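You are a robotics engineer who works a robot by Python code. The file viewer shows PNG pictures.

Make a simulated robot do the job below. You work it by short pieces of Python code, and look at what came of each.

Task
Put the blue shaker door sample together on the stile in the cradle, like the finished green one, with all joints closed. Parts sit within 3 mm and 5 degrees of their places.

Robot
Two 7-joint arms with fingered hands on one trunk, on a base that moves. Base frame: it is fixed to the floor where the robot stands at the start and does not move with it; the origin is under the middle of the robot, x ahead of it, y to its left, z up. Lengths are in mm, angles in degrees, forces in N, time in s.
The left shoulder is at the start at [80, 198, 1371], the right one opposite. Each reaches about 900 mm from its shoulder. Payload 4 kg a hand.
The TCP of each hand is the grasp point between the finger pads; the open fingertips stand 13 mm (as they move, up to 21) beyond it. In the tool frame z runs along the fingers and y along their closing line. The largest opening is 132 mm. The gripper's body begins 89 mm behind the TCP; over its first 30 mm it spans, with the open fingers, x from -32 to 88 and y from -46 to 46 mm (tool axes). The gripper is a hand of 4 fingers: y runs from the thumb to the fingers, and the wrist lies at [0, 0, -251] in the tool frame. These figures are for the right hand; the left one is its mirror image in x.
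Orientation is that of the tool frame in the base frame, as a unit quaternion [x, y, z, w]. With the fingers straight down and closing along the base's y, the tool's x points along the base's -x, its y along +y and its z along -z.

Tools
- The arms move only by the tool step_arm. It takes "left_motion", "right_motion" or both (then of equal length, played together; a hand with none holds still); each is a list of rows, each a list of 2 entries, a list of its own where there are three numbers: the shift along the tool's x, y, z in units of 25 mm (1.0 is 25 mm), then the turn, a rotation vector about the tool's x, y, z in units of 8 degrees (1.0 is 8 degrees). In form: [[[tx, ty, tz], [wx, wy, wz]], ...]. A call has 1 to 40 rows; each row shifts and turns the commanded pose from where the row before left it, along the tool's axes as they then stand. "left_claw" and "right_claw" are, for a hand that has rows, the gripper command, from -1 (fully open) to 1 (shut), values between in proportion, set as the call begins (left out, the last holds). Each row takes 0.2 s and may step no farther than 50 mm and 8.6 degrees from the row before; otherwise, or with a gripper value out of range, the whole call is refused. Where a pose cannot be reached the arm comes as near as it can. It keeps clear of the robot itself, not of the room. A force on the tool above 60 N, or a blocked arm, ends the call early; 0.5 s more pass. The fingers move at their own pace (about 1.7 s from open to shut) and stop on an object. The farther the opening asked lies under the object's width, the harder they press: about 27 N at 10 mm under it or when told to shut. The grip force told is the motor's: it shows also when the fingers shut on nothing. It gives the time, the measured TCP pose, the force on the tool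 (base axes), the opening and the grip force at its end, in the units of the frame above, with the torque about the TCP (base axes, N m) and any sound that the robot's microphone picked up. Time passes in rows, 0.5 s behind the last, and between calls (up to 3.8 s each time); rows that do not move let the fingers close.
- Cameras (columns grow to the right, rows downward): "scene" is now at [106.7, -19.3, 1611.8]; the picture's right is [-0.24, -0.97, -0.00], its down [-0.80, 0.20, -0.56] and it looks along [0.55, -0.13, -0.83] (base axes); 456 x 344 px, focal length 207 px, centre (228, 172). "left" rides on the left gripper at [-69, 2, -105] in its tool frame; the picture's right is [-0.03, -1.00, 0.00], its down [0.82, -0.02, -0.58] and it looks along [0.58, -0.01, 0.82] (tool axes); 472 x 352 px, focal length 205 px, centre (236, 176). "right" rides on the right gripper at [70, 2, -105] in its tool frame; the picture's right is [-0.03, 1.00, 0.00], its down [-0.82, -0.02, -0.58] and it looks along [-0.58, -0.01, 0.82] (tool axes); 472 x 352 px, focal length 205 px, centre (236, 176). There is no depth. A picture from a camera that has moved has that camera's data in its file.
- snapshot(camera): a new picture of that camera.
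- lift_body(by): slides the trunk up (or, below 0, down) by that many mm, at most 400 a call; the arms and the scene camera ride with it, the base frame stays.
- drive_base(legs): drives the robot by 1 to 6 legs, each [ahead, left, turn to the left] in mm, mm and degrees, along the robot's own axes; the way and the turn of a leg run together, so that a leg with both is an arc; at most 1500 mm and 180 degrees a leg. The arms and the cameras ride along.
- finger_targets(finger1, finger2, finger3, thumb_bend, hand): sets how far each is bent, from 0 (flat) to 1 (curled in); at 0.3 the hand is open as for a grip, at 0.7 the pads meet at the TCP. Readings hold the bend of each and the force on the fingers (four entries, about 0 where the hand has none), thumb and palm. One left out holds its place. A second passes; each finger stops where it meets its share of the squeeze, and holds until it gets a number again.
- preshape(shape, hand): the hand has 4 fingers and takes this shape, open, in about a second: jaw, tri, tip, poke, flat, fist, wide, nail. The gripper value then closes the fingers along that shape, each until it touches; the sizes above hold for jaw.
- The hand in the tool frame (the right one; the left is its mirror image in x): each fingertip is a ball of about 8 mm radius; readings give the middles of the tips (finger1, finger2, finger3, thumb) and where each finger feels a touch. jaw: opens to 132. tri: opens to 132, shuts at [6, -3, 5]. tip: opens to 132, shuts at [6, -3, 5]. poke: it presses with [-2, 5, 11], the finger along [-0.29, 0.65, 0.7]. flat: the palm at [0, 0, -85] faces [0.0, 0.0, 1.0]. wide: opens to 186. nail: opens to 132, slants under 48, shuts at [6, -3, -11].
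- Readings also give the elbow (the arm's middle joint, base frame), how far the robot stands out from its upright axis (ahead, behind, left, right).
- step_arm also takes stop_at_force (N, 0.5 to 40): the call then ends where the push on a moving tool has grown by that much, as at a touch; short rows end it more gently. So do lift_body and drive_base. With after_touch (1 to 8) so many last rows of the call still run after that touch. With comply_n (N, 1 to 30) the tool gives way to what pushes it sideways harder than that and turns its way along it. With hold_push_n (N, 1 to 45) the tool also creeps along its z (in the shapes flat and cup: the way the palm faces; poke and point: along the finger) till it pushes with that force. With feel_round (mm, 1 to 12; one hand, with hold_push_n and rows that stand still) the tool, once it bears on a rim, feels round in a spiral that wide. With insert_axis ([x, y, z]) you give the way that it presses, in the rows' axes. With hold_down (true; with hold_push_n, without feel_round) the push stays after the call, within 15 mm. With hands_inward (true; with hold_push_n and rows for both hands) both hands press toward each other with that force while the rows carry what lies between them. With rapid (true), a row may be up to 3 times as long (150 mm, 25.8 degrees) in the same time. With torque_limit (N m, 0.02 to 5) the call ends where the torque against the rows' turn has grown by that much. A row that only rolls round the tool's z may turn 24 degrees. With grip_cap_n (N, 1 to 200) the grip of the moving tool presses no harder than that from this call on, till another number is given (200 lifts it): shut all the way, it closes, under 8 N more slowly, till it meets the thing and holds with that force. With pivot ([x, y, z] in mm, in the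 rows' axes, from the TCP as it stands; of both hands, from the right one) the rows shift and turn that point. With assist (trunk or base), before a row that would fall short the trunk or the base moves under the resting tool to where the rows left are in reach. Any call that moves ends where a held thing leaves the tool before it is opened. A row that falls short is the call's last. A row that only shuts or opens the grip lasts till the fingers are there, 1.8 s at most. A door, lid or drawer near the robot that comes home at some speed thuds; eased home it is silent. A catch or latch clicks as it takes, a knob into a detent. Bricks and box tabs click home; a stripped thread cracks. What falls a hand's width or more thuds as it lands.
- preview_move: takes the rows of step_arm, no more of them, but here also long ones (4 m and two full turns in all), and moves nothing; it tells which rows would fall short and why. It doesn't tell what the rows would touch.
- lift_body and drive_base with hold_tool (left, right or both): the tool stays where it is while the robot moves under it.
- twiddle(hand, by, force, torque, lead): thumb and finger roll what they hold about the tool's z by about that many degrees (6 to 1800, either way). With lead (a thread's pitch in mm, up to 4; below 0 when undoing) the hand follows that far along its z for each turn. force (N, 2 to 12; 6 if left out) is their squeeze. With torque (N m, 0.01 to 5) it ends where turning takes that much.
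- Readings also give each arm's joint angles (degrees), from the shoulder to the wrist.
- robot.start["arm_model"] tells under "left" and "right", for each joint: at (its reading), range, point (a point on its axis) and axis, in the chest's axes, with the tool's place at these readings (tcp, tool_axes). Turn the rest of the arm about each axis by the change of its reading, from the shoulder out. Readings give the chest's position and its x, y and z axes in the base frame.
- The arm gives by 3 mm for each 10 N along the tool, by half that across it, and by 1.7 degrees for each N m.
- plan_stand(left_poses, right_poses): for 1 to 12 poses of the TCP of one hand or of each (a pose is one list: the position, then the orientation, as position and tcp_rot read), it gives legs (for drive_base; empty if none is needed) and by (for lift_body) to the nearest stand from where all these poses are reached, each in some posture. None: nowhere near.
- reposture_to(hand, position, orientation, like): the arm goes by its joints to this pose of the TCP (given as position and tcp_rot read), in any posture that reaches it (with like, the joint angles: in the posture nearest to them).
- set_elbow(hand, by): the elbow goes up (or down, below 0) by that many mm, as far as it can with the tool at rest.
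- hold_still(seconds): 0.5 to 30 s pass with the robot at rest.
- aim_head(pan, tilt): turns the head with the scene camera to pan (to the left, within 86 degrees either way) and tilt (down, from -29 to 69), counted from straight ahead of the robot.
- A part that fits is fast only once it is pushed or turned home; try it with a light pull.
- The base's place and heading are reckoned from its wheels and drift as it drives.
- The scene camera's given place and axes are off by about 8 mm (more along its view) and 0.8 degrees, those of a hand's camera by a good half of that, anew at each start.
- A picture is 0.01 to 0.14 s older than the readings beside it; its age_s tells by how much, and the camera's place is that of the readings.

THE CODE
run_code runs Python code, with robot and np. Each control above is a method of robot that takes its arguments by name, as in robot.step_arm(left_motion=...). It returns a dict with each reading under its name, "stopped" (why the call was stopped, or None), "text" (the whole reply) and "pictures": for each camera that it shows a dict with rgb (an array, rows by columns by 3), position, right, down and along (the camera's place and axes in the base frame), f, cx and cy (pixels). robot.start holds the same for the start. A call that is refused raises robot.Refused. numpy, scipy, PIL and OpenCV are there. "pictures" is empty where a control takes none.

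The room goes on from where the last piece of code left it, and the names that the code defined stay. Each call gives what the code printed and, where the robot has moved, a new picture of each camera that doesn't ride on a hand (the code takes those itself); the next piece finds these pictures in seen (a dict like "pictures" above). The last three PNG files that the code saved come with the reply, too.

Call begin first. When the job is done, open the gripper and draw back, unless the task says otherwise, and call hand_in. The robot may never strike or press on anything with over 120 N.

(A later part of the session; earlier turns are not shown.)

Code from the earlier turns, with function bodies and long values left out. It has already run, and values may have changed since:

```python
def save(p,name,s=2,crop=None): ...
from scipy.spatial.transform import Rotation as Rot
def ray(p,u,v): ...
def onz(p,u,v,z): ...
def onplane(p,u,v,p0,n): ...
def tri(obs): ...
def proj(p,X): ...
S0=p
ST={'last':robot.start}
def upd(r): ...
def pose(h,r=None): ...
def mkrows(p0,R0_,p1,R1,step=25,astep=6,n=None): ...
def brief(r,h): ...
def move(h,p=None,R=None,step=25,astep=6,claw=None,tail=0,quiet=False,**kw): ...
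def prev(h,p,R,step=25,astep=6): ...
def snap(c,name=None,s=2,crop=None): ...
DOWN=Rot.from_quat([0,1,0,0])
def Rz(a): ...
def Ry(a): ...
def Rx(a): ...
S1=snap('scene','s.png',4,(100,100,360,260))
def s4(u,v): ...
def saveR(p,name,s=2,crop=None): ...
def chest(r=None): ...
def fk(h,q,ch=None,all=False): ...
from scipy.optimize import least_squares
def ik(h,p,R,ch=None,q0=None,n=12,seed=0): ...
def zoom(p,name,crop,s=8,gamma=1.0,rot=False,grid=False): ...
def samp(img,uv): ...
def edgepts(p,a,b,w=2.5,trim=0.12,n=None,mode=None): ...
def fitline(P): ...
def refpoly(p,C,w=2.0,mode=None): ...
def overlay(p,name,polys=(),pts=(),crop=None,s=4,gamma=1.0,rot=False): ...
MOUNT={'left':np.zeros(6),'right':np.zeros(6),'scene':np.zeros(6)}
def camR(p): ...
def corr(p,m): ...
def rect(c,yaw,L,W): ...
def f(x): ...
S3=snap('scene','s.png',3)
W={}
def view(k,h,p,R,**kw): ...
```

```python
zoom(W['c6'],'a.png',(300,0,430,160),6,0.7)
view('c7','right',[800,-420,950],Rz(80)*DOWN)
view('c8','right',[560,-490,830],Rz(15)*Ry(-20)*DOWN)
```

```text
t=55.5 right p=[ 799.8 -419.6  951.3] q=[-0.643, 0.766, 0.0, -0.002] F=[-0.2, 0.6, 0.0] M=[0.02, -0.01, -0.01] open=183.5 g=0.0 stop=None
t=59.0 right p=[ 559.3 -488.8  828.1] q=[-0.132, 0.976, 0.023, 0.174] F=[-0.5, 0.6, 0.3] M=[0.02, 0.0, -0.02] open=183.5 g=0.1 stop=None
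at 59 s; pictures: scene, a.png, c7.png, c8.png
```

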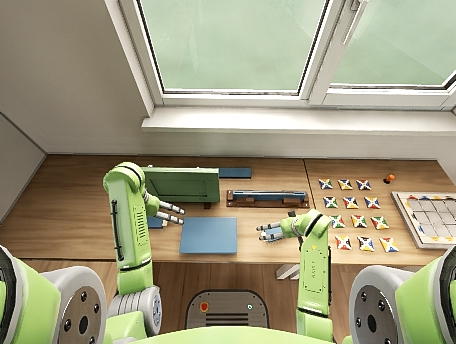

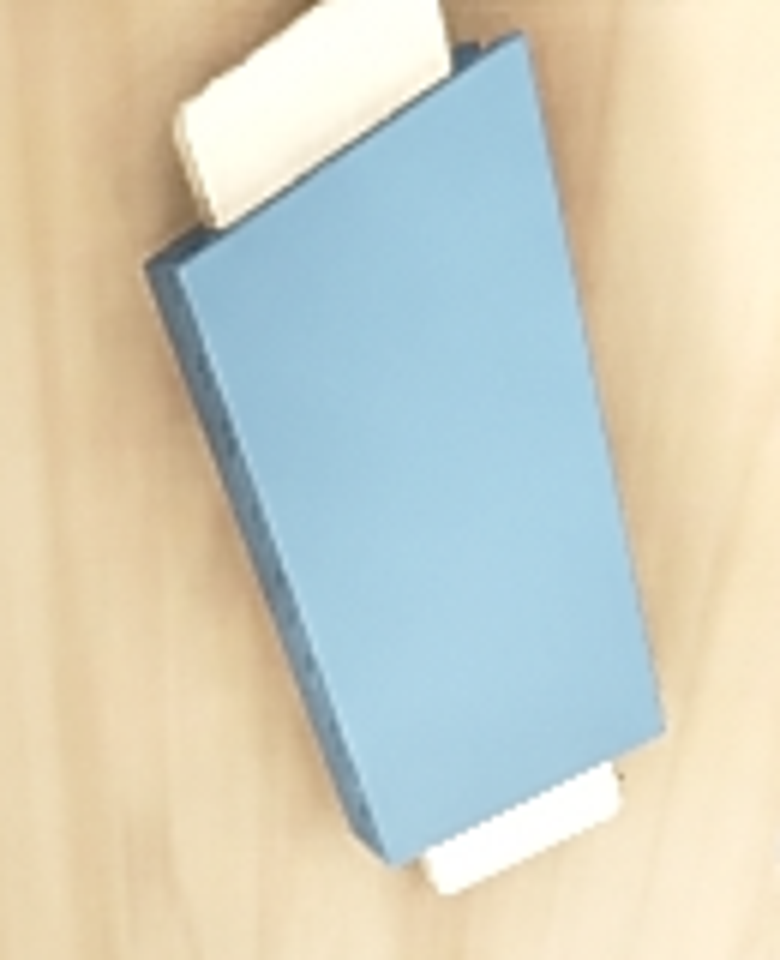

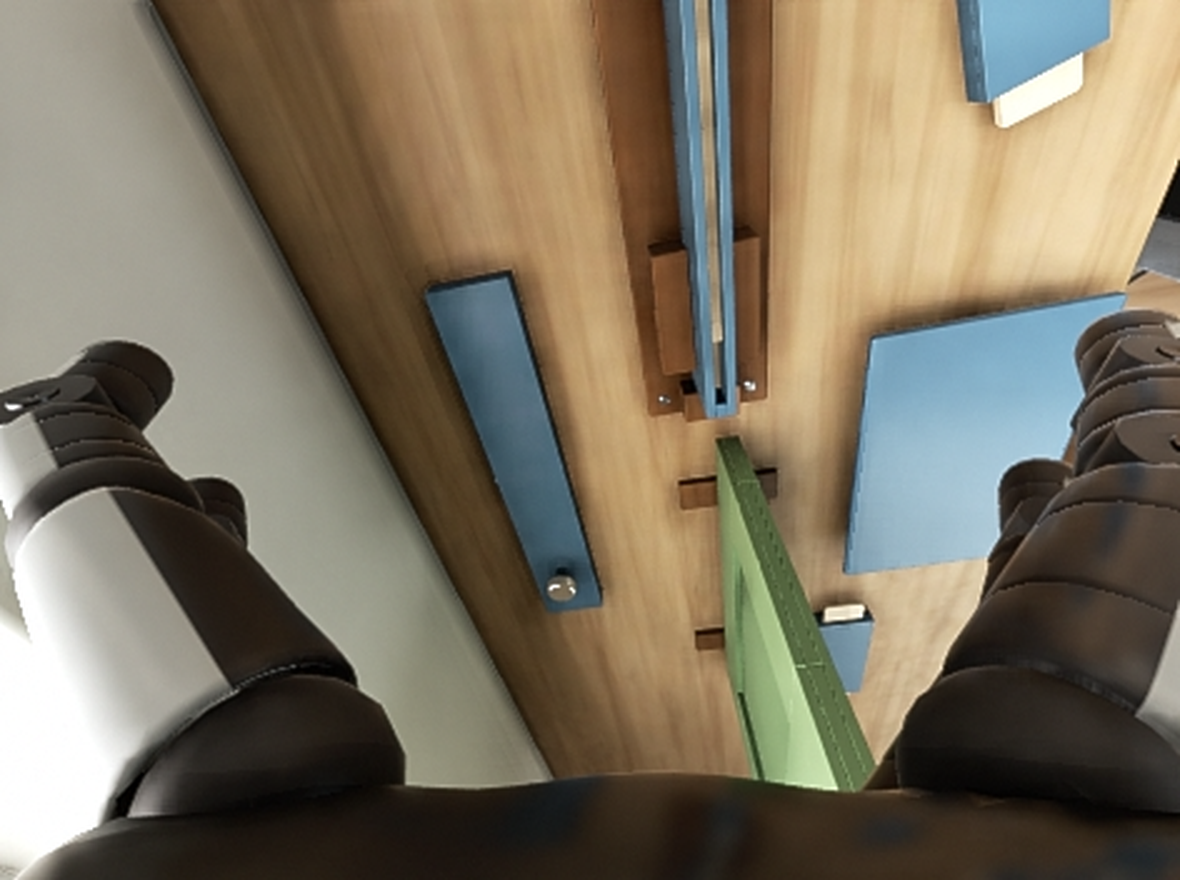

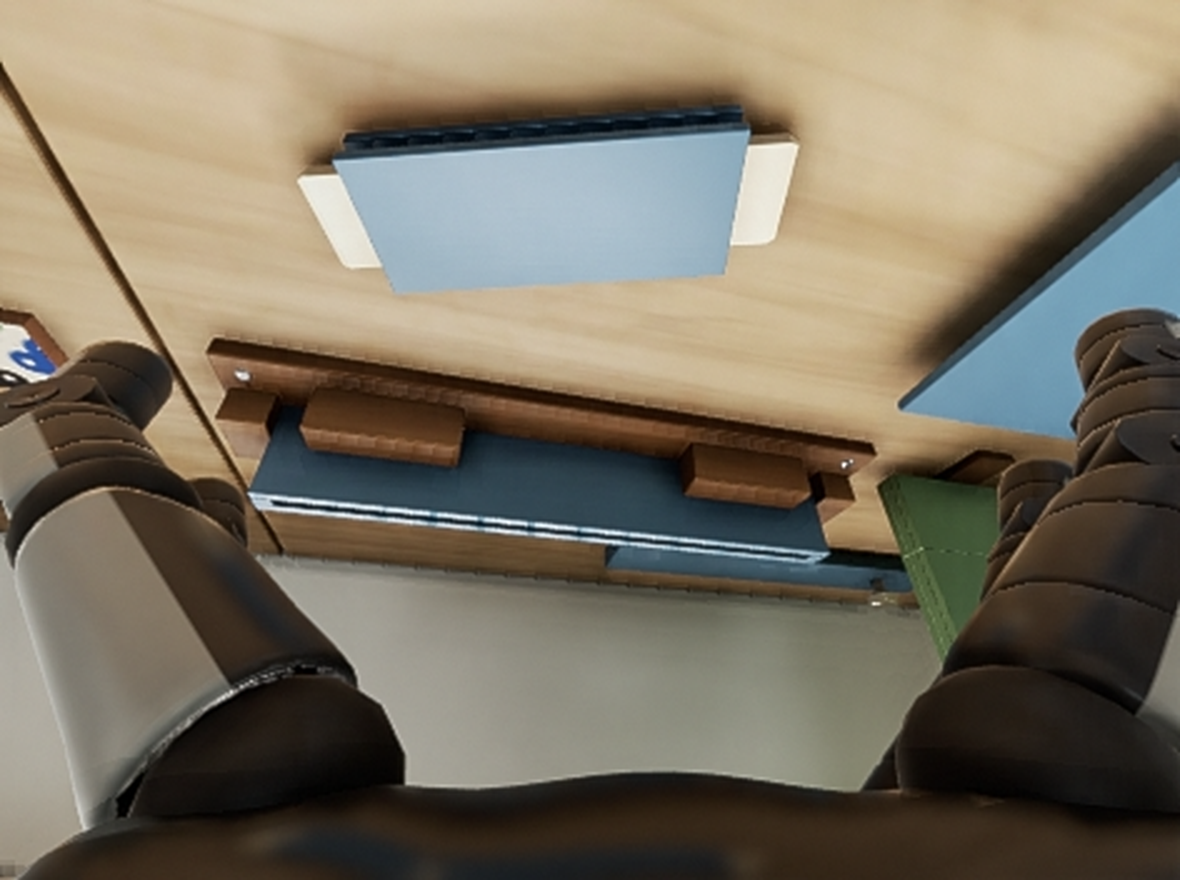

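```python
# rect corners: 0 near-right, 1 near-left, 2 far-left, 3 far-right
PK={'c1':{'stile':{0:(249,461),1:(914,458),2:(907,486),3:(262,490)},'base':{0:(229,352),1:(937,346)},'rail':{0:(283,88),2:(641,110),3:(360,223)},'st2':{0:(681,561),3:(679,609)},'panel':{3:(916,234)}},
'c2':{'stile':{0:(124,212),1:(1029,200),2:(1011,252),3:(146,263)},'groove':{0:(156,229),1:(998,219),2:(992,238),3:(162,248)},'base':{0:(113,97),1:(1045,83),2:(963,291),3:(202,298)},'st2':{0:(701,425),3:(695,498)}},
'c3':{'stile':{0:(365,151),3:(379,217)},'groove':{0:(400,171),3:(404,196)},'base':{0:(316,19),3:(377,269)},'st2':{0:(925,419),3:(892,502)}},
'c4':{'stile':{1:(894,133),2:(877,197)},'groove':{1:(859,154),2:(854,178)},'base':{1:(929,8),2:(860,255)},'st2':{0:(590,409),3:(593,490)}},
'c5':{'st2':{0:(619,190),3:(617,294)}},
'c6':{'stile':{1:(701,637),2:(674,642)},'rail':{0:(968,14),1:(1028,305),2:(912,360),3:(824,111)},'st2':{0:(474,517),3:(402,536),1:(607,747)},'base':{1:(739,584),2:(628,603)},'panel':{3:(832,546),2:(841,722)}},
'c7':{'stile':{1:(738,415),2:(708,418)},'rail':{1:(1110,38),2:(986,102)},'st2':{0:(509,277),3:(427,294),1:(602,605),2:(547,613)},'base':{1:(767,400),2:(650,415)},'panel':{0:(1126,294),3:(871,338),2:(844,574)}},
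'c8':{'stile':{0:(248,491),1:(830,551)},'rail':{0:(332,160),1:(750,127),2:(724,273),3:(394,293)},'base':{0:(207,352),1:(877,452)},'panel':{3:(902,408)}}}
M0=dict(stile=[735,-450,775,0,320,20],groove=[735,-450,775,0,300,8],base=[735,-450,720,0,380,90],rail=[575,-495,731,18,139,56],st2=[890,-230,731,0,320,56],panel=[565,-180,745,0,228,158])
names=list(M0);keys=list(PK)
def unpack(x):
    M={n:x[6+6*i:12+6*i] for i,n in enumerate(names)};o=6+6*len(names)
    return x[:6],M,{k:x[o+6*j:o+6*j+6] for j,k in enumerate(keys)}
def RC(m):return rect(m[:3],*m[3:6])
def f(x):
    m,M,E=unpack(x);res=[m[:3]/3,m[3:]/0.4,(M['groove'][:4]-M['stile'][:4])/0.05]
    for k in keys:
        c=corr(W[k],m+E[k]);res+=[E[k][:3]/0.3,E[k][3:]/0.08]
        for n,d in PK[k].items():
            res.append(((proj(c,RC(M[n])[list(d)])-np.array(list(d.values()))/2.5)/0.5).ravel())
    return np.concatenate(res)
s=least_squares(f,np.r_[np.zeros(6),np.concatenate([M0[n] for n in names]),np.zeros(6*len(keys))],loss='soft_l1')
m,M,E=unpack(s.x);sd=np.sqrt(np.diag(np.linalg.inv(s.jac.T@s.jac)));sm,sM,_=unpack(sd)
print(s.cost,len(s.fun));print(m.round(2).tolist(),sm.round(2).tolist())
for n in names:print(n,M[n].round(2).tolist(),sM[n].round(2).tolist())
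for k in keys:print(k,E[k].round(2).tolist())
XR=s.x.copy()
overlay(W['c2'],'a.png',[proj(corr(W['c2'],m+E['c2']),RC(M[n])) for n in names],crop=(30,20,440,210),s=3.5)
overlay(W['c6'],'b.png',[proj(corr(W['c6'],m+E['c6']),RC(M[n])) for n in names],crop=(140,0,440,320),s=3.5)
```

```text
52.90776197479367 216
[-5.34, 4.45, 0.63, 0.13, -0.36, 0.13] [0.82, 1.27, 1.26, 0.15, 0.14, 0.12]
stile [741.0, -464.27, 779.68, -1.03, 339.86, 18.43] [0.55, 0.54, 1.42, 0.14, 0.95, 0.29]
groove [741.0, -464.27, 779.68, -1.05, 321.22, 6.81] [0.55, 0.54, 1.42, 0.14, 0.94, 0.3]
base [740.73, -464.23, 722.05, -1.09, 398.01, 88.18] [0.56, 0.56, 1.49, 0.14, 1.2, 0.5]
rail [578.93, -507.82, 728.77, 17.36, 139.74, 56.56] [0.64, 0.66, 1.45, 0.19, 0.54, 0.37]
st2 [894.44, -224.58, 729.15, -0.41, 339.53, 57.05] [1.11, 1.47, 1.59, 0.21, 2.31, 0.69]
panel [558.38, -187.3, 739.19, 0.18, 240.06, 154.66] [1.29, 1.87, 1.59, 0.28, 3.15, 1.29]
c1 [-0.22, -0.16, 0.07, 0.09, -0.08, -0.1]
c2 [-0.02, 0.16, 0.27, -0.04, -0.04, 0.04]
c3 [0.06, 0.12, -0.07, -0.02, 0.05, -0.03]
c4 [-0.02, -0.28, -0.0, 0.12, -0.02, -0.0]
c5 [-0.03, -0.01, -0.01, 0.0, -0.01, -0.0]
c6 [0.1, 0.25, -0.14, -0.1, 0.06, -0.03]
c7 [-0.08, 0.03, -0.14, -0.0, -0.01, 0.03]
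c8 [0.17, -0.1, 0.08, -0.01, 0.03, 0.1]
at 59 s; pictures: a.png, b.png
```

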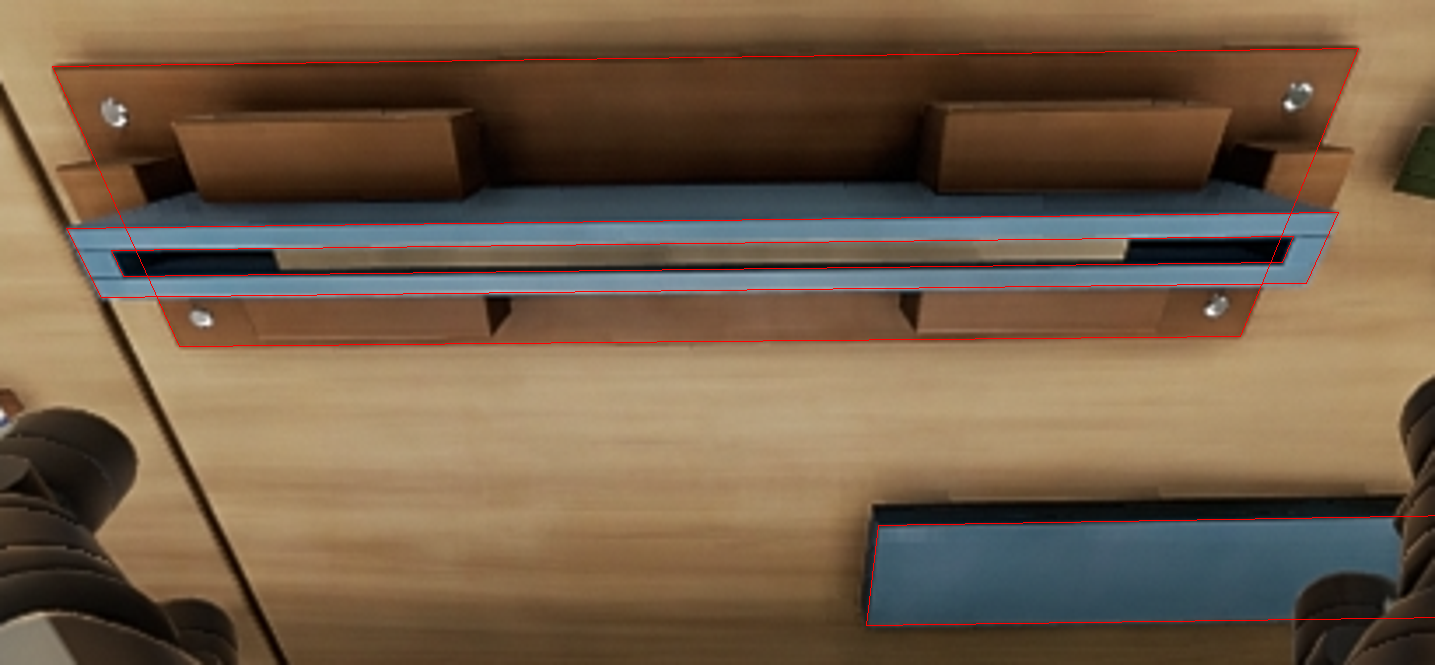

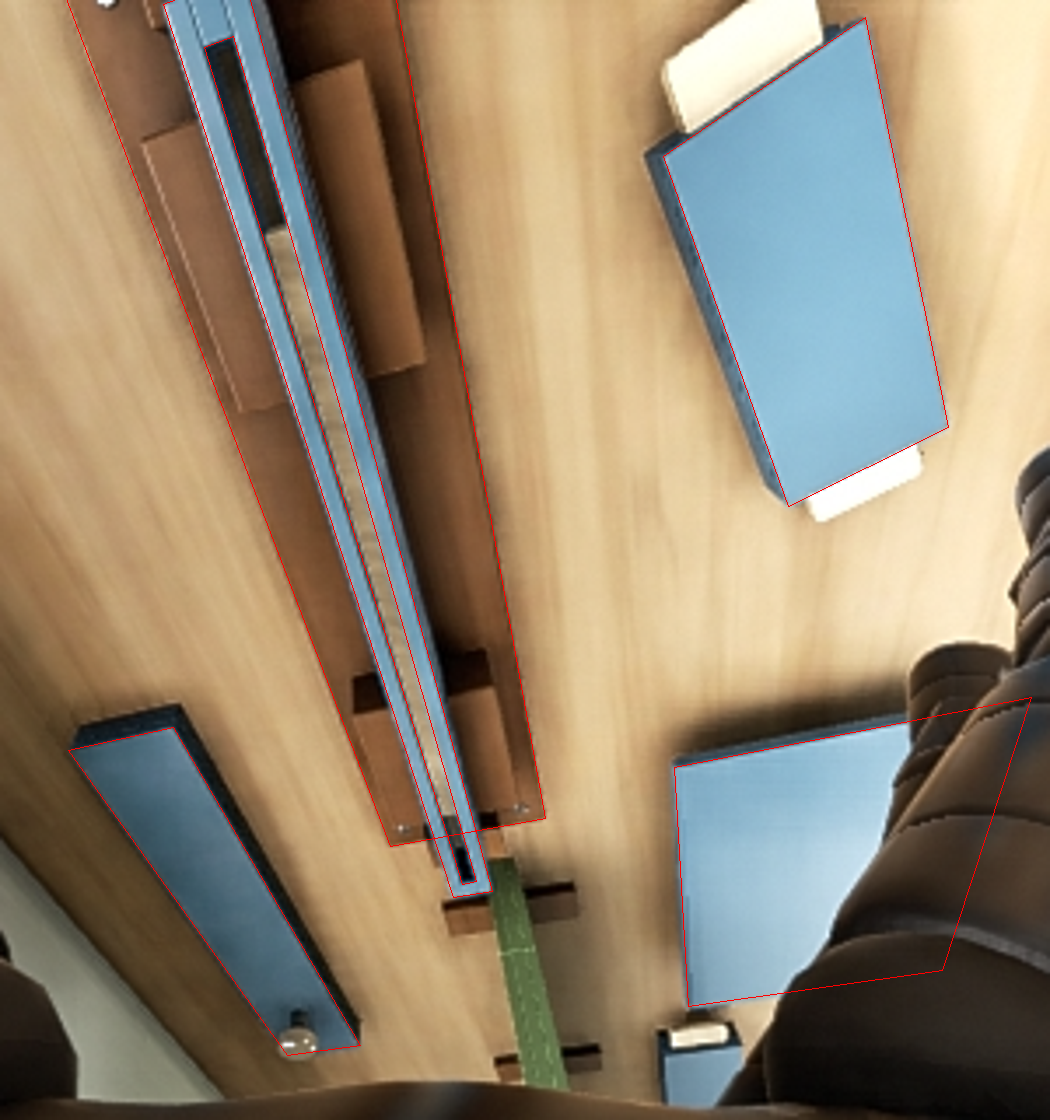

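```python
MOUNT['right']=m.copy();MW={k:v.copy() for k,v in M.items()};EW=dict(E)
def C(k):return corr(W[k],MOUNT[W[k]['hand']]+EW.get(k,np.zeros(6)))
def loc(X,mm):return Rz(-mm[3]).apply(np.array(X)-mm[:3])
z=M['rail'][2]
for uv in [(749,143),(799,141),(774,244),(731,246),(335,174),(298,176),(346,268),(382,267)]:
    print('tenon',loc(onz(C('c8'),uv[0]/2.5,uv[1]/2.5,z-6.3),M['rail']))
print('rail bottom',[loc(onplane(C('c8'),u/2.5,v/2.5,RC(M['rail'])[0],Rz(M['rail'][3]).apply([1,0,0])),M['rail']) for u,v in [(344,134),(742,105)]])
print('mortise inner R',[loc(tri([(C('c2'),272/2.5,229/2.5),(C('c3'),532/2.5,170/2.5)])[0],M['stile'])], [loc(onz(C('c3'),532/2.5,175/2.5,770),M['stile'])],loc(onz(C('c6'),548/2.5,164/2.5,770),M['stile']),loc(onz(C('c2'),272/2.5,234/2.5,770),M['stile']),loc(onz(C('c4'),19/2.5,172/2.5,770),M['stile']))
print('mortise inner L',loc(onz(C('c4'),728/2.5,165/2.5,770),M['stile']),loc(onz(C('c2'),880/2.5,228/2.5,770),M['stile']))
print('knob',tri([(C('c6'),563/2.5,744/2.5),(C('c7'),562/2.5,588/2.5),(C('c8'),880/2.5,602/2.5)]))
print('green knob',tri([(S1,*s4(312,229)),(S3,450/3,497/3)]))
print('green bottom corner',tri([(C('c2'),1091/2.5,140/2.5),(C('c4'),991/2.5,77/2.5),(C('c1'),979/2.5,375/2.5)]))
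zoom(W['c8'],'a.png',(110,30,330,130),6,0.6)
```

```text
tenon [-20.3  72.3  -6.3]
tenon [-19.8  89.5  -6.3]
tenon [20.6 90.1 -6.3]
tenon [20.3 72.6 -6.3]
tenon [-20.  -75.   -6.3]
tenon [-20.2 -88.6  -6.3]
tenon [ 19.2 -89.3  -6.3]
tenon [ 19.8 -73.9  -6.3]
rail bottom [array([-28.3, -70.7, -17.3]), array([-28.3,  70.3, -16.3])]
mortise inner R [array([  -1.6, -120.8,   -8.8])] [array([  -0.7, -121.1,   -9.7])] [   0.5 -121.1   -9.7] [   1.1 -121.9   -9.7] [  -0.4 -123.1   -9.7]
mortise inner L [  0.4 120.9  -9.7] [  1.7 122.1  -9.7]
knob (array([ 892.8, -119.9,  753.1]), array([1.6, 1.3, 0.7]))
green knob (array([776.1,  47.5, 944.9]), array([0.7, 0.7]))
green bottom corner (array([ 722.1, -230.6,  718. ]), array([0.4, 0.3, 0.2]))
at 59 s; pictures: a.png
```

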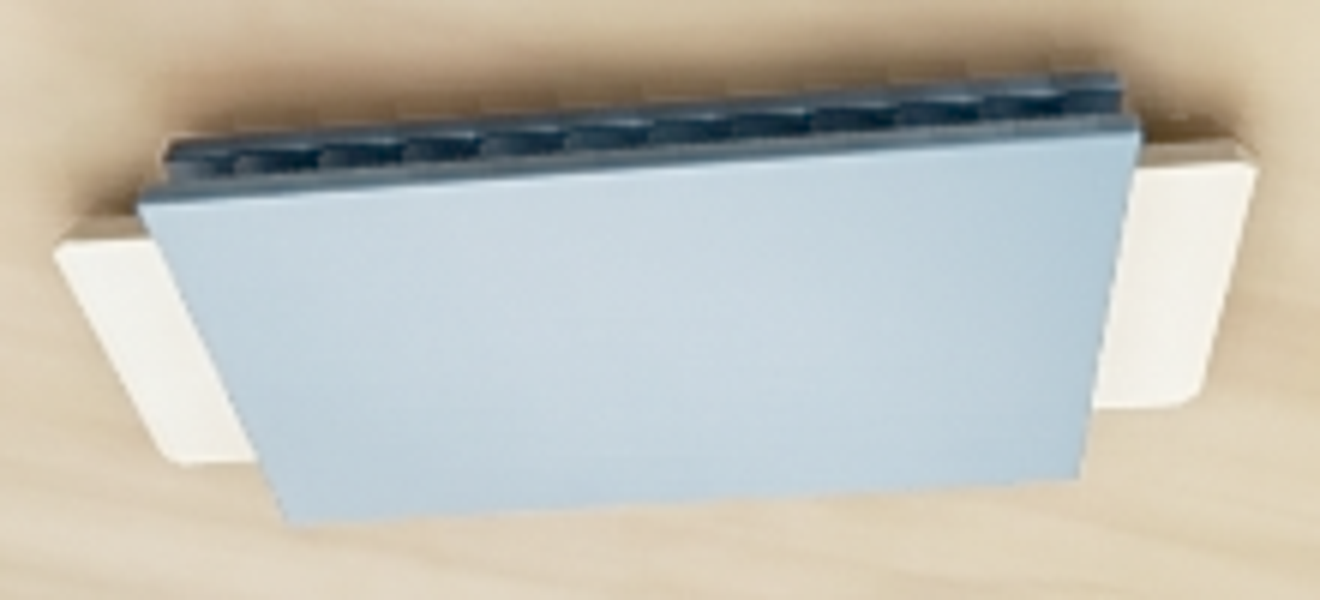

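```python
def prevpath(h,wps):
    p0,R0_=pose(h);rows=[];idx=[]
    for p,R,n in wps:
        rows+=mkrows(p0,R0_,p,R,n=n);idx.append(len(rows));p0,R0_=np.array(p,float),R
    print(idx);return robot.preview_move(**{h+'_motion':rows})['text']
def fromaxes(x=None,y=None,z=None):
    if x is None:x=np.cross(y,z)
    if y is None:y=np.cross(z,x)
    if z is None:z=np.cross(x,y)
    return Rot.from_matrix(np.array([x,y,z],float).T)
SY=M['stile'][3]
def S(x,y,z):return MW['stile'][:3]+Rz(MW['stile'][3]).apply([x,y,z])
Rpick=Rz(M['rail'][3]-90)*DOWN
RinsUp=Rz(SY)*fromaxes(x=[0,0,1],z=[1,0,0])
RinsDn=Rz(SY)*fromaxes(x=[0,0,-1],z=[1,0,0])
ch=chest()
print('pick',[q.round(0) for q in ik('right',[579,-508,725],Rpick)])
print('up',[q.round(0) for q in ik('right',S(-5,-141,60),RinsUp)])
print('dn',[q.round(0) for q in ik('right',S(-5,-141,60),RinsDn)])
print(ST['last']['right_joint angles'])
print(prevpath('right',[([579,-508,830],Rpick,5),([579,-508,725],Rpick,2),([579,-508,860],Rpick,2),([650,-605,900],RinsUp,10),(S(-5,-141,100),RinsUp,2),(S(-5,-141,55),RinsUp,2)]))
```

```text
pick [array([  8.,  -5.,   8.,  81., 148., 102., 123.]), array([  8., -17.,  35.,  61., 151.,  96., 126.]), array([  8., -17.,  37.,  60.,  29., -95.,   4.])]
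up [array([ 30.,  -2.,   5.,  53., 148., -51., -40.])]
dn [array([ 30.,  -5.,  12.,  48., -58.,  52., -69.]), array([ 30.,  -3.,   7.,  52., 148., -51., 139.])]
[12.1, -28.2, 17.1, 110.1, 159.8, 97.1, 33.0]
[5, 7, 9, 19, 21, 23]
right hand would fall short: row 12, 13, 14, 15, 16, 17, 18, 19, 20, 21, 22, 23 (row 12: joint 5 at its end (1 is at the shoulder); short by 4.0 mm and 5.0 degrees; another posture of the arm reaches the last pose; with assist the robot looks for a place from which the rows are in reach)
right fingertips at the last pose, as now bent (base frame): [[720.0, -708.0, 853.0], [720.0, -708.0, 817.0], [724.0, -506.0, 817.0], [722.0, -507.0, 853.0]]
at 59 s; pictures: scene
```

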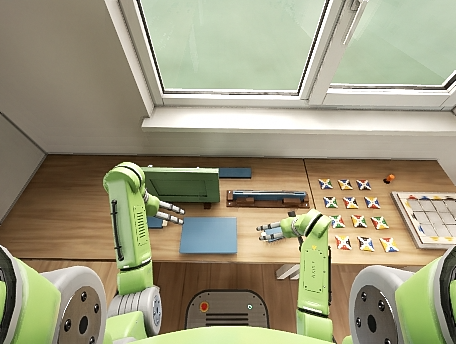

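```python
Z=[[0,0,0],[0,0,0]]
def claw(h,opening=None,c=None,n=1,**kw):
    if c is None:c=1-opening/66
    r=upd(robot.step_arm(**{h+'_motion':[Z]*n,h+'_claw':float(np.clip(c,-1,1))},**kw));return r
def tips(h,r=None):
    r=r or ST['last'];return np.array(r[h+'_fingertips'])
def tipsw(h):
    p,R=pose(h);return p+R.apply(tips(h))
upd(robot.preshape(shape='jaw',hand='right'))
move('right',[579,-508,830],Rz(0)*DOWN)
move('right',[579,-508,810],Rpick)
for o in (10,20,30,40,57,70,80):
    r=claw('right',o);print(o,r['right_opening'],tips('right').tolist(),r['right_bend'])
print(r['right_joint angles'])
view('p1','right',[579,-508,790],Rpick)
```

```text
t=61.7 right p=[ 580.3 -511.   831. ] q=[0.0, 1.0, 0.001, -0.003] F=[0.2, -0.2, -0.4] M=[0.01, -0.01, 0.01] open=131.9 g=0.1 stop=None
t=64.6 right p=[ 578.1 -508.   810.3] q=[0.593, 0.805, 0.0, 0.001] F=[0.1, -1.1, 0.7] M=[0.01, -0.01, -0.02] open=131.9 g=0.1 stop=None
10 8.8 [[18.3, 12.5, 6.3], [-18.2, 12.4, 5.8], [-18.2, -13.6, 6.1], [18.0, -13.0, 5.0]] [0.67, 0.67, 0.67, 0.67]
20 18.6 [[18.3, 18.1, 6.4], [-17.9, 18.3, 6.4], [-17.4, -18.0, 4.7], [17.2, -18.0, 5.8]] [0.64, 0.64, 0.64, 0.64]
30 28.0 [[17.8, 22.3, 6.2], [-17.2, 22.1, 6.3], [-17.8, -22.2, 6.2], [18.7, -22.7, 4.7]] [0.61, 0.61, 0.61, 0.61]
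40 38.4 [[18.5, 27.6, 6.2], [-17.7, 26.5, 6.1], [-17.4, -28.3, 6.5], [18.6, -27.5, 5.4]] [0.58, 0.58, 0.58, 0.58]
57 56.0 [[17.9, 36.4, 5.5], [-18.1, 36.0, 6.6], [-17.8, -36.3, 6.5], [18.5, -36.1, 5.1]] [0.53, 0.53, 0.53, 0.53]
70 70.2 [[18.0, 42.8, 5.7], [-17.7, 43.0, 6.1], [-17.2, -42.1, 6.4], [18.2, -43.4, 5.7]] [0.49, 0.49, 0.49, 0.49]
80 79.9 [[17.7, 47.0, 6.4], [-17.7, 46.5, 5.4], [-18.0, -48.7, 6.3], [18.6, -48.2, 4.4]] [0.46, 0.46, 0.46, 0.46]
[7.4, -9.7, 14.9, 95.1, 136.4, 124.5, 111.6]
t=73.0 right p=[ 580.2 -507.6  790. ] q=[0.595, 0.803, 0.0, 0.0] F=[0.3, -0.1, -0.2] M=[-0.04, -0.04, -0.01] open=80.1 g=0.2 stop=None
at 73 s; pictures: scene, p1.png
```

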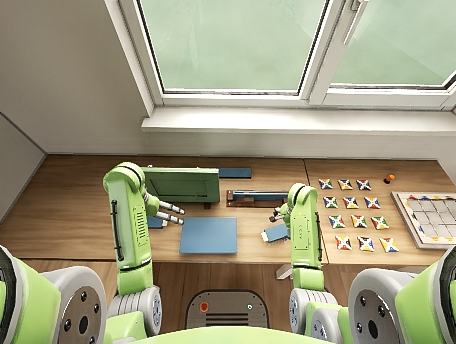

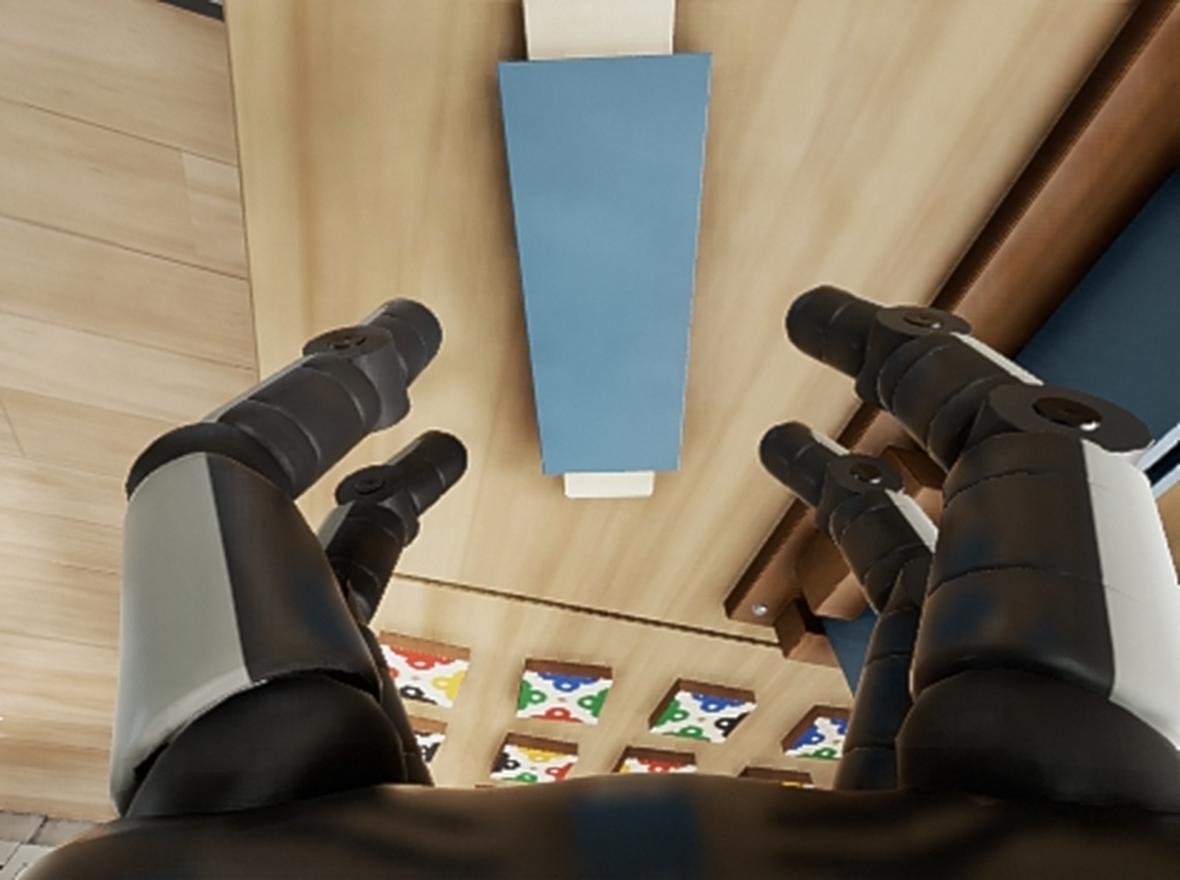

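```python
c=refpoly(W['p1'],np.array([(543,474),(499,62),(712,53),(679,470)])/2.5)
print(c*2.5)
PK['p1']={'rail':{i:tuple(c[i]*2.5) for i in range(4)}}
def solveBA(x0=None):
    global keys
    keys=list(PK)
    x0=np.r_[XR,np.zeros(6+6*len(names)+6*len(keys)-len(XR))]
    s=least_squares(fBA,x0,loss='soft_l1')
    m,M,E=unpack(s.x);sd=np.sqrt(np.diag(np.linalg.inv(s.jac.T@s.jac)));sm,sM,_=unpack(sd)
    print(s.cost,len(s.fun));print(m.round(2).tolist(),sm.round(2).tolist())
    for n in names:print(n,M[n].round(2).tolist(),sM[n].round(2).tolist())
    return s.x,m,M,E
fBA=f
XR,m,M,E=solveBA();print(E['p1'].round(2).tolist())
MOUNT['right']=m.copy();MW={k:v.copy() for k,v in M.items()};EW=dict(E)
Rpick=Rz(M['rail'][3]-90)*DOWN
g=M['rail'][:3]+Rpick.apply([-10,0,0])
move('right',[g[0],g[1],745],Rpick,step=15)
move('right',[g[0],g[1],745],Rpick,tail=1)
r=move('right',[g[0],g[1],718],Rpick,step=2,stop_at_force=3)
print(tipsw('right'),r['right_finger forces'])
```

```text
[[544.1 473.2]
 [497.2  61.8]
 [713.3  52.2]
 [679.1 471.4]]
53.728930413142805 230
[-5.23, 4.59, 0.79, 0.14, -0.38, 0.13] [0.59, 1.2, 1.15, 0.14, 0.12, 0.12]
stile [741.17, -464.24, 779.68, -1.04, 339.8, 18.42] [0.38, 0.39, 1.4, 0.13, 0.91, 0.29]
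groove [741.17, -464.24, 779.68, -1.05, 321.16, 6.81] [0.39, 0.39, 1.4, 0.13, 0.91, 0.3]
base [740.89, -464.22, 722.06, -1.1, 397.95, 88.15] [0.42, 0.46, 1.47, 0.14, 1.16, 0.49]
rail [579.12, -507.66, 728.77, 17.28, 139.72, 56.61] [0.38, 0.41, 1.42, 0.17, 0.52, 0.32]
st2 [894.63, -224.61, 729.13, -0.42, 339.43, 57.06] [1.02, 1.34, 1.59, 0.2, 2.2, 0.69]
panel [558.76, -187.35, 739.22, 0.15, 239.82, 154.5] [1.04, 1.77, 1.56, 0.27, 3.09, 1.28]
[-0.02, 0.02, 0.02, -0.01, 0.0, -0.02]
t=74.6 right p=[ 580.9 -517.3  744.5] q=[0.592, 0.806, 0.0, -0.001] F=[-0.7, 0.9, -0.8] M=[0.01, 0.0, -0.02] open=80.1 g=0.0 stop=None
t=75.3 right p=[ 582.3 -515.1  745.1] q=[0.592, 0.806, 0.0, -0.001] F=[0.0, -0.7, 0.0] M=[0.03, 0.0, -0.02] open=80.1 g=0.0 stop=None
t=78.4 right p=[ 581.2 -517.2  725.6] q=[0.591, 0.806, 0.0, -0.001] F=[0.6, -0.6, 0.8] M=[0.0, 0.0, -0.01] open=80.8 g=0.1 stop=stopped in row 13 (right hand): the force on the tool changed by as much as was asked; the commanded pose now lies on the row's line, as far along as the tool got
[[ 622.1 -486.   720.1]
 [ 632.2 -519.6  719.4]
 [ 540.2 -549.   719.3]
 [ 529.6 -513.9  721.3]] [0.1, 0.0, 0.0, 0.1, 0.1, 0.0]
at 78 s; pictures: scene
```

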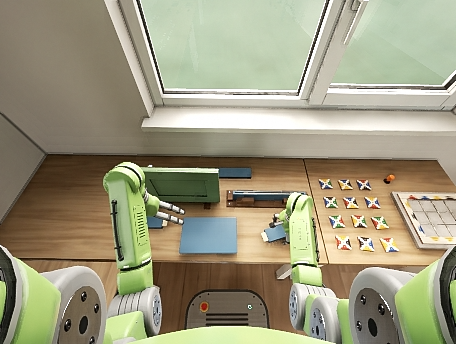

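```python
def rel(h,dp=(0,0,0),drv=(0,0,0),step=25,astep=6,tail=0,claw=None,quiet=False,Rref=None,**kw):
    """shift dp and turn drv (deg) in base axes from the commanded pose"""
    p0,R0_=pose(h)
    if Rref is not None:R0_=Rref
    rows=mkrows(p0,R0_,p0+np.array(dp,float),Rot.from_rotvec(np.radians(drv))*R0_,step,astep)+[Z]*tail
    a={h+'_motion':rows}
    if claw is not None:a[h+'_claw']=claw
    r=upd(robot.step_arm(**a,**kw))
    if not quiet:brief(r,h)
    return r
rel('right',[0,0,0.6])
r=claw('right',c=1,n=3);brief(r,'right');print(r['right_finger forces'],tips('right').tolist())
rel('right',[0,0,10],step=5)
r=rel('right',[0,0,70],step=15,tail=3);print(r['right_finger forces'],tips('right').tolist())
def look(k,h,s=2.5,crop=None):
    upd(robot.hold_still(seconds=0.5))
    q=snap(h,k+'.png',s,crop);W[k]=q;q['hand']=h;q['pose']=pose(h);q['rd']=ST['last'];return q
look('h1','right')
print(r['text'])
```

```text
t=78.7 right p=[ 580.7 -517.1  725.9] q=[0.592, 0.806, 0.001, -0.001] F=[-0.4, -0.1, -0.2] M=[-0.02, -0.01, 0.02] open=80.8 g=0.1 stop=None
t=80.8 right p=[ 580.9 -517.2  725.5] q=[0.592, 0.806, 0.0, -0.001] F=[-0.9, 0.3, -0.3] M=[-0.03, -0.01, -0.02] open=50.2 g=26.6 stop=None
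[24.8, 24.7, 27.0, 0.0, 27.9, 0.1] [[18.1, 33.9, 5.2], [-17.2, 33.4, 4.9], [-18.3, -32.5, 4.1], [17.8, -32.0, 4.5]]
t=81.6 right p=[ 582.2 -515.7  735. ] q=[0.591, 0.806, 0.001, -0.001] F=[0.2, -0.8, -0.6] M=[-0.01, 0.01, -0.03] open=50.1 g=26.9 stop=None
t=83.2 right p=[ 583.9 -516.6  806.3] q=[0.591, 0.806, 0.0, -0.001] F=[-1.0, 1.0, -0.6] M=[-0.02, -0.01, -0.01] open=50.1 g=26.5 stop=None
[24.6, 23.8, 33.1, 0.1, 29.5, 0.0] [[18.1, 33.9, 5.2], [-17.2, 33.4, 4.9], [-18.3, -32.5, 4.1], [17.8, -32.0, 4.5]]
t: 83.2
left_position: [552.3, -6.1, 931.7]
left_tcp_rot: [1.0, -0.003, -0.002, 0.0]
left_force: [0.2, 0.4, -0.3]
left_mean force: [0.22, 0.12, -0.2]
left_moment: [-0.02, -0.02, 0.02]
left_opening: 186.1
left_grasp_force: 0.0
left_shape: wide
left_bend: [0.02, 0.02, 0.02, 0.0]
left_finger forces: [0.1, 0.1, 0.1, 0.0, 0.0, 0.0]
left_fingertips: [[-17.9, 102.2, -12.5], [17.3, 102.0, -13.2], [18.1, -101.4, -13.1], [-18.0, -100.8, -14.0]]
left_joint angles: [11.7, -23.4, 41.9, 99.8, 104.9, 164.7, 3.0]
left_elbow: [271.0, -67.0, 1072.0]
right_position: [583.9, -516.6, 806.3]
right_tcp_rot: [0.591, 0.806, 0.0, -0.001]
right_force: [-1.0, 1.0, -0.6]
right_mean force: [-0.53, -0.05, -0.69]
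right_moment: [-0.02, -0.01, -0.01]
right_opening: 50.1
right_grasp_force: 26.5
right_shape: jaw
right_bend: [0.55, 0.55, 0.56, 0.55]
right_finger forces: [24.6, 23.8, 33.1, 0.1, 29.5, 0.0]
right_fingertips: [[18.1, 33.9, 5.2], [-17.2, 33.4, 4.9], [-18.3, -32.5, 4.1], [17.8, -32.0, 4.5]]
right_touch: [[17.7, 29.9, 4.9], [-18.6, 29.2, 5.4], [-18.4, -28.3, 4.2], [18.2, -27.9, 3.3]]
right_joint angles: [9.0, -8.3, 14.6, 93.1, 137.1, 123.3, 110.7]
right_elbow: [279.5, -468.7, 1042.4]
right joints allow a turn about the tool's z of: [60.0, -290.0]
trunk travel left (down, up): [-782.0, 58.0]
robot x, y, heading: [167.6, -263.6, -0.1]
stands out: [486.0, 275.0, 373.0, 310.0]
chest position: [172.4, -266.5, 1371.3]
chest axes: [[1.0, -0.0003, -0.0015], [0.0003, 1.0, 0.0001], [0.0015, -0.0001, 1.0]]
head pan, tilt: [0.1, 55.1]
at 84 s; pictures: scene, h1.png
```

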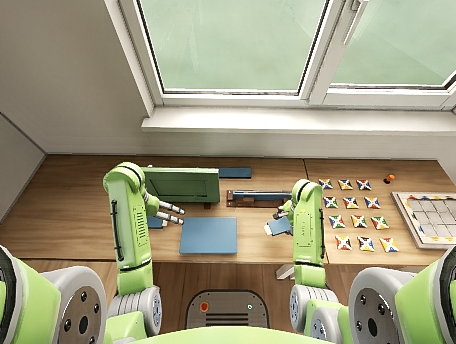

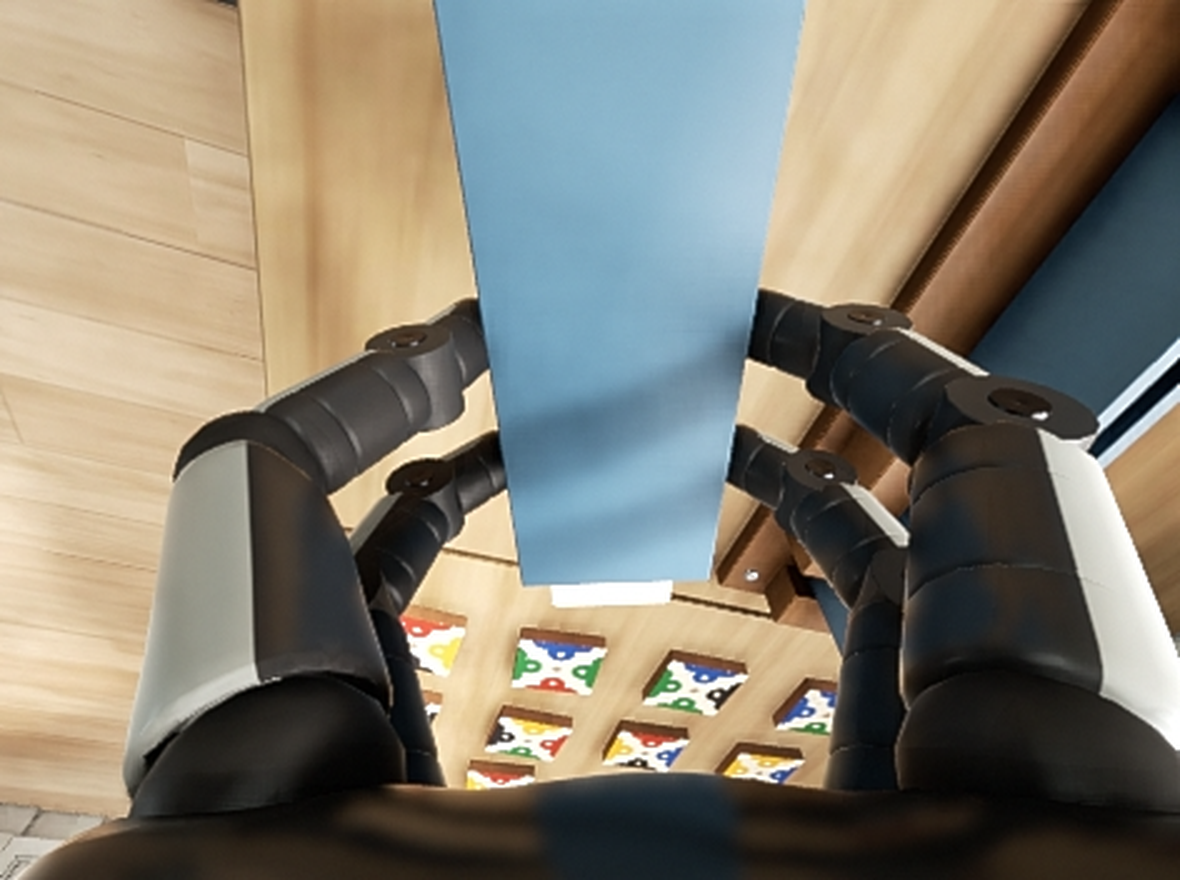

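```python
def jpath(h,q1,extra=(),n=8):
    q0=np.array(ST['last'][h+'_joint angles'])
    for a in np.linspace(0,1,n+1):
        p,R,pts=fk(h,q0+a*(np.array(q1)-q0),all=True)
        print(round(a,2),p.round(0),'z',R.apply([0,0,1]).round(1),'wrist',pts[5].round(0),'elb',pts[3].round(0),[ (p+R.apply(e)).round(0) for e in extra])
rel('right',[0,-30,110],step=20)
SY=MW['stile'][3];RinsUp=Rz(SY)*fromaxes(x=[0,0,1],z=[1,0,0])
for P in ([680,-605,930],S(-5,-141,100),S(-5,-141,60)):
    sols=ik('right',P,RinsUp,n=25);print(P,[q.round(0).tolist() for q in sols])
sols=ik('right',[680,-605,930],RinsUp,n=25)
for q in sols[:3]:
    print(q.round(0));jpath('right',q,[[100,0,5],[-80,0,5]])
```

```text
t=85.4 right p=[ 582.6 -548.5  916.7] q=[0.592, 0.806, 0.001, -0.001] F=[-0.1, -0.1, -0.5] M=[-0.02, 0.03, 0.04] open=50.1 g=26.9 stop=None
[680, -605, 930] [[38.0, -20.0, 7.0, 89.0, 121.0, -45.0, -12.0], [38.0, -28.0, 23.0, 78.0, 123.0, -46.0, -15.0], [38.0, -37.0, 44.0, 62.0, -76.0, 48.0, 134.0]]
[ 733.6 -605.1  879.7] [[31.0, -8.0, 6.0, 68.0, 137.0, -43.0, -31.0], [31.0, -21.0, 38.0, 42.0, -61.0, 48.0, 117.0], [31.0, -16.0, 24.0, 56.0, 140.0, -45.0, -34.0]]
[ 733.6 -605.1  839.7] [[31.0, -3.0, 5.0, 55.0, 147.0, -50.0, -40.0], [31.0, -8.0, 19.0, 44.0, -58.0, 53.0, 111.0]]
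[ 38. -20.   7.  89. 121. -45. -12.]
0.0 [ 581. -547.  915.] z [-0. -0. -1.] wrist [ 581. -547. 1166.] elb [ 299. -476. 1066.] [array([ 551., -452.,  910.]), array([ 605., -624.,  910.])]
0.12 [ 573. -644.  896.] z [ 0.  -0.3 -0.9] wrist [ 572. -562. 1134.] elb [ 287. -475. 1060.] [array([ 509., -573.,  866.]), array([ 625., -703.,  912.])]
0.25 [ 579. -723.  899.] z [ 0.1 -0.6 -0.8] wrist [ 559. -576. 1102.] elb [ 273. -472. 1055.] [array([ 490., -694.,  863.]), array([ 650., -752.,  921.])]
0.38 [ 598. -777.  915.] z [ 0.2 -0.8 -0.6] wrist [ 543. -587. 1071.] elb [ 260. -468. 1050.] [array([ 502., -793.,  893.]), array([ 677., -771.,  928.])]
0.5 [ 627. -800.  934.] z [ 0.4 -0.8 -0.4] wrist [ 524. -596. 1040.] elb [ 248. -462. 1046.] [array([ 542., -852.,  941.]), array([ 698., -765.,  925.])]
0.62 [ 658. -790.  948.] z [ 0.6 -0.7 -0.2] wrist [ 503. -602. 1010.] elb [ 235. -455. 1044.] [array([ 599., -859.,  990.]), array([ 711., -741.,  913.])]
0.75 [ 683. -750.  953.] z [ 0.8 -0.6 -0.1] wrist [ 480. -605.  982.] elb [ 223. -447. 1042.] [array([ 655., -813., 1026.]), array([ 713., -705.,  893.])]
0.88 [ 692. -685.  946.] z [ 0.9 -0.3 -0. ] wrist [ 455. -604.  955.] elb [ 212. -437. 1042.] [array([ 689., -722., 1039.]), array([ 704., -659.,  871.])]
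1.0 [ 680. -605.  930.] z [ 1. -0. -0.] wrist [ 429. -600.  930.] elb [ 202. -426. 1042.] [array([ 685., -605., 1030.]), array([ 685., -605.,  850.])]
[ 38. -28.  23.  78. 123. -46. -15.]
0.0 [ 581. -547.  915.] z [-0. -0. -1.] wrist [ 581. -547. 1166.] elb [ 299. -476. 1066.] [array([ 551., -452.,  910.]), array([ 605., -624.,  910.])]
0.12 [ 573. -643.  897.] z [ 0.  -0.3 -0.9] wrist [ 572. -563. 1135.] elb [ 287. -475. 1062.] [array([ 508., -572.,  867.]), array([ 625., -702.,  912.])]
0.25 [ 579. -721.  899.] z [ 0.1 -0.6 -0.8] wrist [ 559. -576. 1104.] elb [ 274. -472. 1059.] [array([ 490., -693.,  864.]), array([ 652., -749.,  920.])]
0.38 [ 599. -774.  914.] z [ 0.2 -0.7 -0.6] wrist [ 544. -588. 1073.] elb [ 261. -468. 1056.] [array([ 503., -792.,  893.]), array([ 678., -767.,  925.])]
0.5 [ 629. -797.  931.] z [ 0.4 -0.8 -0.4] wrist [ 525. -597. 1042.] elb [ 249. -463. 1054.] [array([ 545., -851.,  939.]), array([ 699., -760.,  920.])]
0.62 [ 660. -787.  944.] z [ 0.6 -0.7 -0.3] wrist [ 504. -603. 1012.] elb [ 237. -456. 1053.] [array([ 603., -858.,  986.]), array([ 711., -737.,  907.])]
0.75 [ 684. -748.  948.] z [ 0.8 -0.6 -0.1] wrist [ 480. -605.  984.] elb [ 226. -448. 1052.] [array([ 659., -811., 1021.]), array([ 712., -702.,  888.])]
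0.88 [ 693. -685.  943.] z [ 0.9 -0.3 -0.1] wrist [ 455. -605.  956.] elb [ 215. -439. 1052.] [array([ 691., -721., 1036.]), array([ 703., -658.,  868.])]
1.0 [ 680. -605.  930.] z [ 1. -0. -0.] wrist [ 429. -600.  930.] elb [ 205. -429. 1053.] [array([ 685., -605., 1030.]), array([ 685., -605.,  850.])]
[ 38. -37.  44.  62. -76.  48. 134.]
0.0 [ 581. -547.  915.] z [-0. -0. -1.] wrist [ 581. -547. 1166.] elb [ 299. -476. 1066.] [array([ 551., -452.,  910.]), array([ 605., -624.,  910.])]
0.12 [ 519. -687.  924.] z [-0.2 -0.5 -0.8] wrist [ 573. -563. 1135.] elb [ 287. -475. 1066.] [array([ 500., -603.,  873.]), array([ 531., -759.,  957.])]
0.25 [ 454. -779. 1001.] z [-0.4 -0.8 -0.4] wrist [ 561. -577. 1104.] elb [ 275. -472. 1065.] [array([ 425., -729.,  919.]), array([ 473., -827., 1063.])]
0.38 [ 427. -807. 1111.] z [-0.5 -0.9  0.2] wrist [ 546. -589. 1073.] elb [ 263. -469. 1066.] [array([ 373., -798., 1028.]), array([ 467., -822., 1179.])]
0.5 [ 459. -778. 1203.] z [-0.3 -0.7  0.6] wrist [ 527. -598. 1042.] elb [ 252. -464. 1067.] [array([ 378., -803., 1150.]), array([ 521., -765., 1252.])]
0.62 [ 536. -718. 1234.] z [ 0.1 -0.5  0.9] wrist [ 506. -604. 1012.] elb [ 241. -458. 1068.] [array([ 445., -759., 1231.]), array([ 611., -690., 1244.])]
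0.75 [ 623. -657. 1185.] z [ 0.6 -0.2  0.8] wrist [ 482. -607.  983.] elb [ 231. -452. 1070.] [array([ 546., -696., 1235.]), array([ 690., -628., 1152.])]
0.88 [ 679. -616. 1071.] z [ 0.9 -0.   0.5] wrist [ 456. -605.  956.] elb [ 222. -444. 1072.] [array([ 638., -639., 1159.]), array([ 720., -598., 1005.])]
1.0 [ 680. -605.  930.] z [ 1. -0.  0.] wrist [ 429. -600.  930.] elb [ 214. -435. 1075.] [array([ 685., -605., 1030.]), array([ 685., -605.,  850.])]
at 85 s; pictures: scene
```

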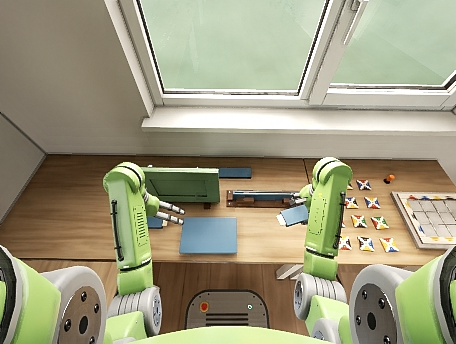

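```python
def repo(h,p,R,like=None):
    kw={} if like is None else {'like':[float(x) for x in like]}
    r=upd(robot.reposture_to(hand=h,position=[float(x) for x in p],orientation=R.as_quat().tolist(),**kw));brief(r,h);print(r[h+'_joint angles']);return r
r=repo('right',[680,-605,930],RinsUp,[38,-20,7,89,121,-45,-12])
look('h2','right')
print(r.get('right_touch'),r['right_finger forces'])
```

```text
Traceback (most recent call last):
  File "code31", line 5, in <module>
    r=repo('right',[680,-605,930],RinsUp,[38,-20,7,89,121,-45,-12])
  File "code31", line 4, in repo
    r=upd(robot.reposture_to(hand=h,position=[float(x) for x in p],orientation=R.as_quat().tolist(),**kw));brief(r,h);print(r[h+'_joint angles']);return r
          ~~~~~~~~~~~~~~~~~~^^^^^^^^^^^^^^^^^^^^^^^^^^^^^^^^^^^^^^^^^^^^^^^^^^^^^^^^^^^^^^^^^^^^^^^^^^^^^
Refused: it found no way there; nothing moved
at 85 s; pictures: scene
```

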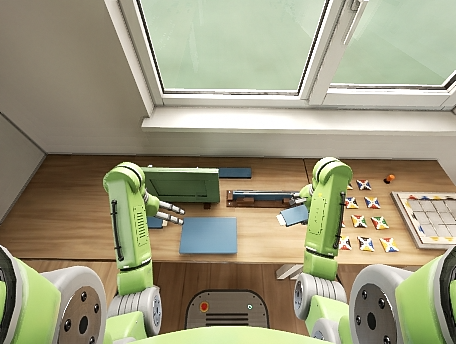

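```python
def jgo(h,q1,n=2):
    q0=np.array(ST['last'][h+'_joint angles'])
    for a in np.linspace(0,1,n+1)[1:]:
        q=q0+a*(np.array(q1)-q0);p,R=fk(h,q);r=repo(h,p,R,q)
    return r
q1=ik('right',[680,-605,930],RinsUp,q0=[38,-20,7,89,121,-45,-12],n=1)[0]
q0=np.array(ST['last']['right_joint angles']);qm=(q0+q1)/2
r=repo('right',*fk('right',qm),qm)
r=repo('right',[680,-605,930],RinsUp,q1)
look('h2','right')
print(r.get('right_touch'),r['right_finger forces'])
```

```text
t=88.3 right p=[ 627.7 -799.   932.8] q=[-0.236, 0.809, -0.529, 0.096] F=[-0.7, 0.2, -1.1] M=[-0.02, 0.0, 0.02] open=50.2 g=27.1 stop=None
[25.6, -20.9, 27.8, 88.0, 116.3, 55.2, 35.5]
Traceback (most recent call last):
  File "code32", line 10, in <module>
    r=repo('right',[680,-605,930],RinsUp,q1)
  File "code31", line 4, in repo
    r=upd(robot.reposture_to(hand=h,position=[float(x) for x in p],orientation=R.as_quat().tolist(),**kw));brief(r,h);print(r[h+'_joint angles']);return r
          ~~~~~~~~~~~~~~~~~~^^^^^^^^^^^^^^^^^^^^^^^^^^^^^^^^^^^^^^^^^^^^^^^^^^^^^^^^^^^^^^^^^^^^^^^^^^^^^
Refused: it found no way there; nothing moved
at 88 s; pictures: scene
```

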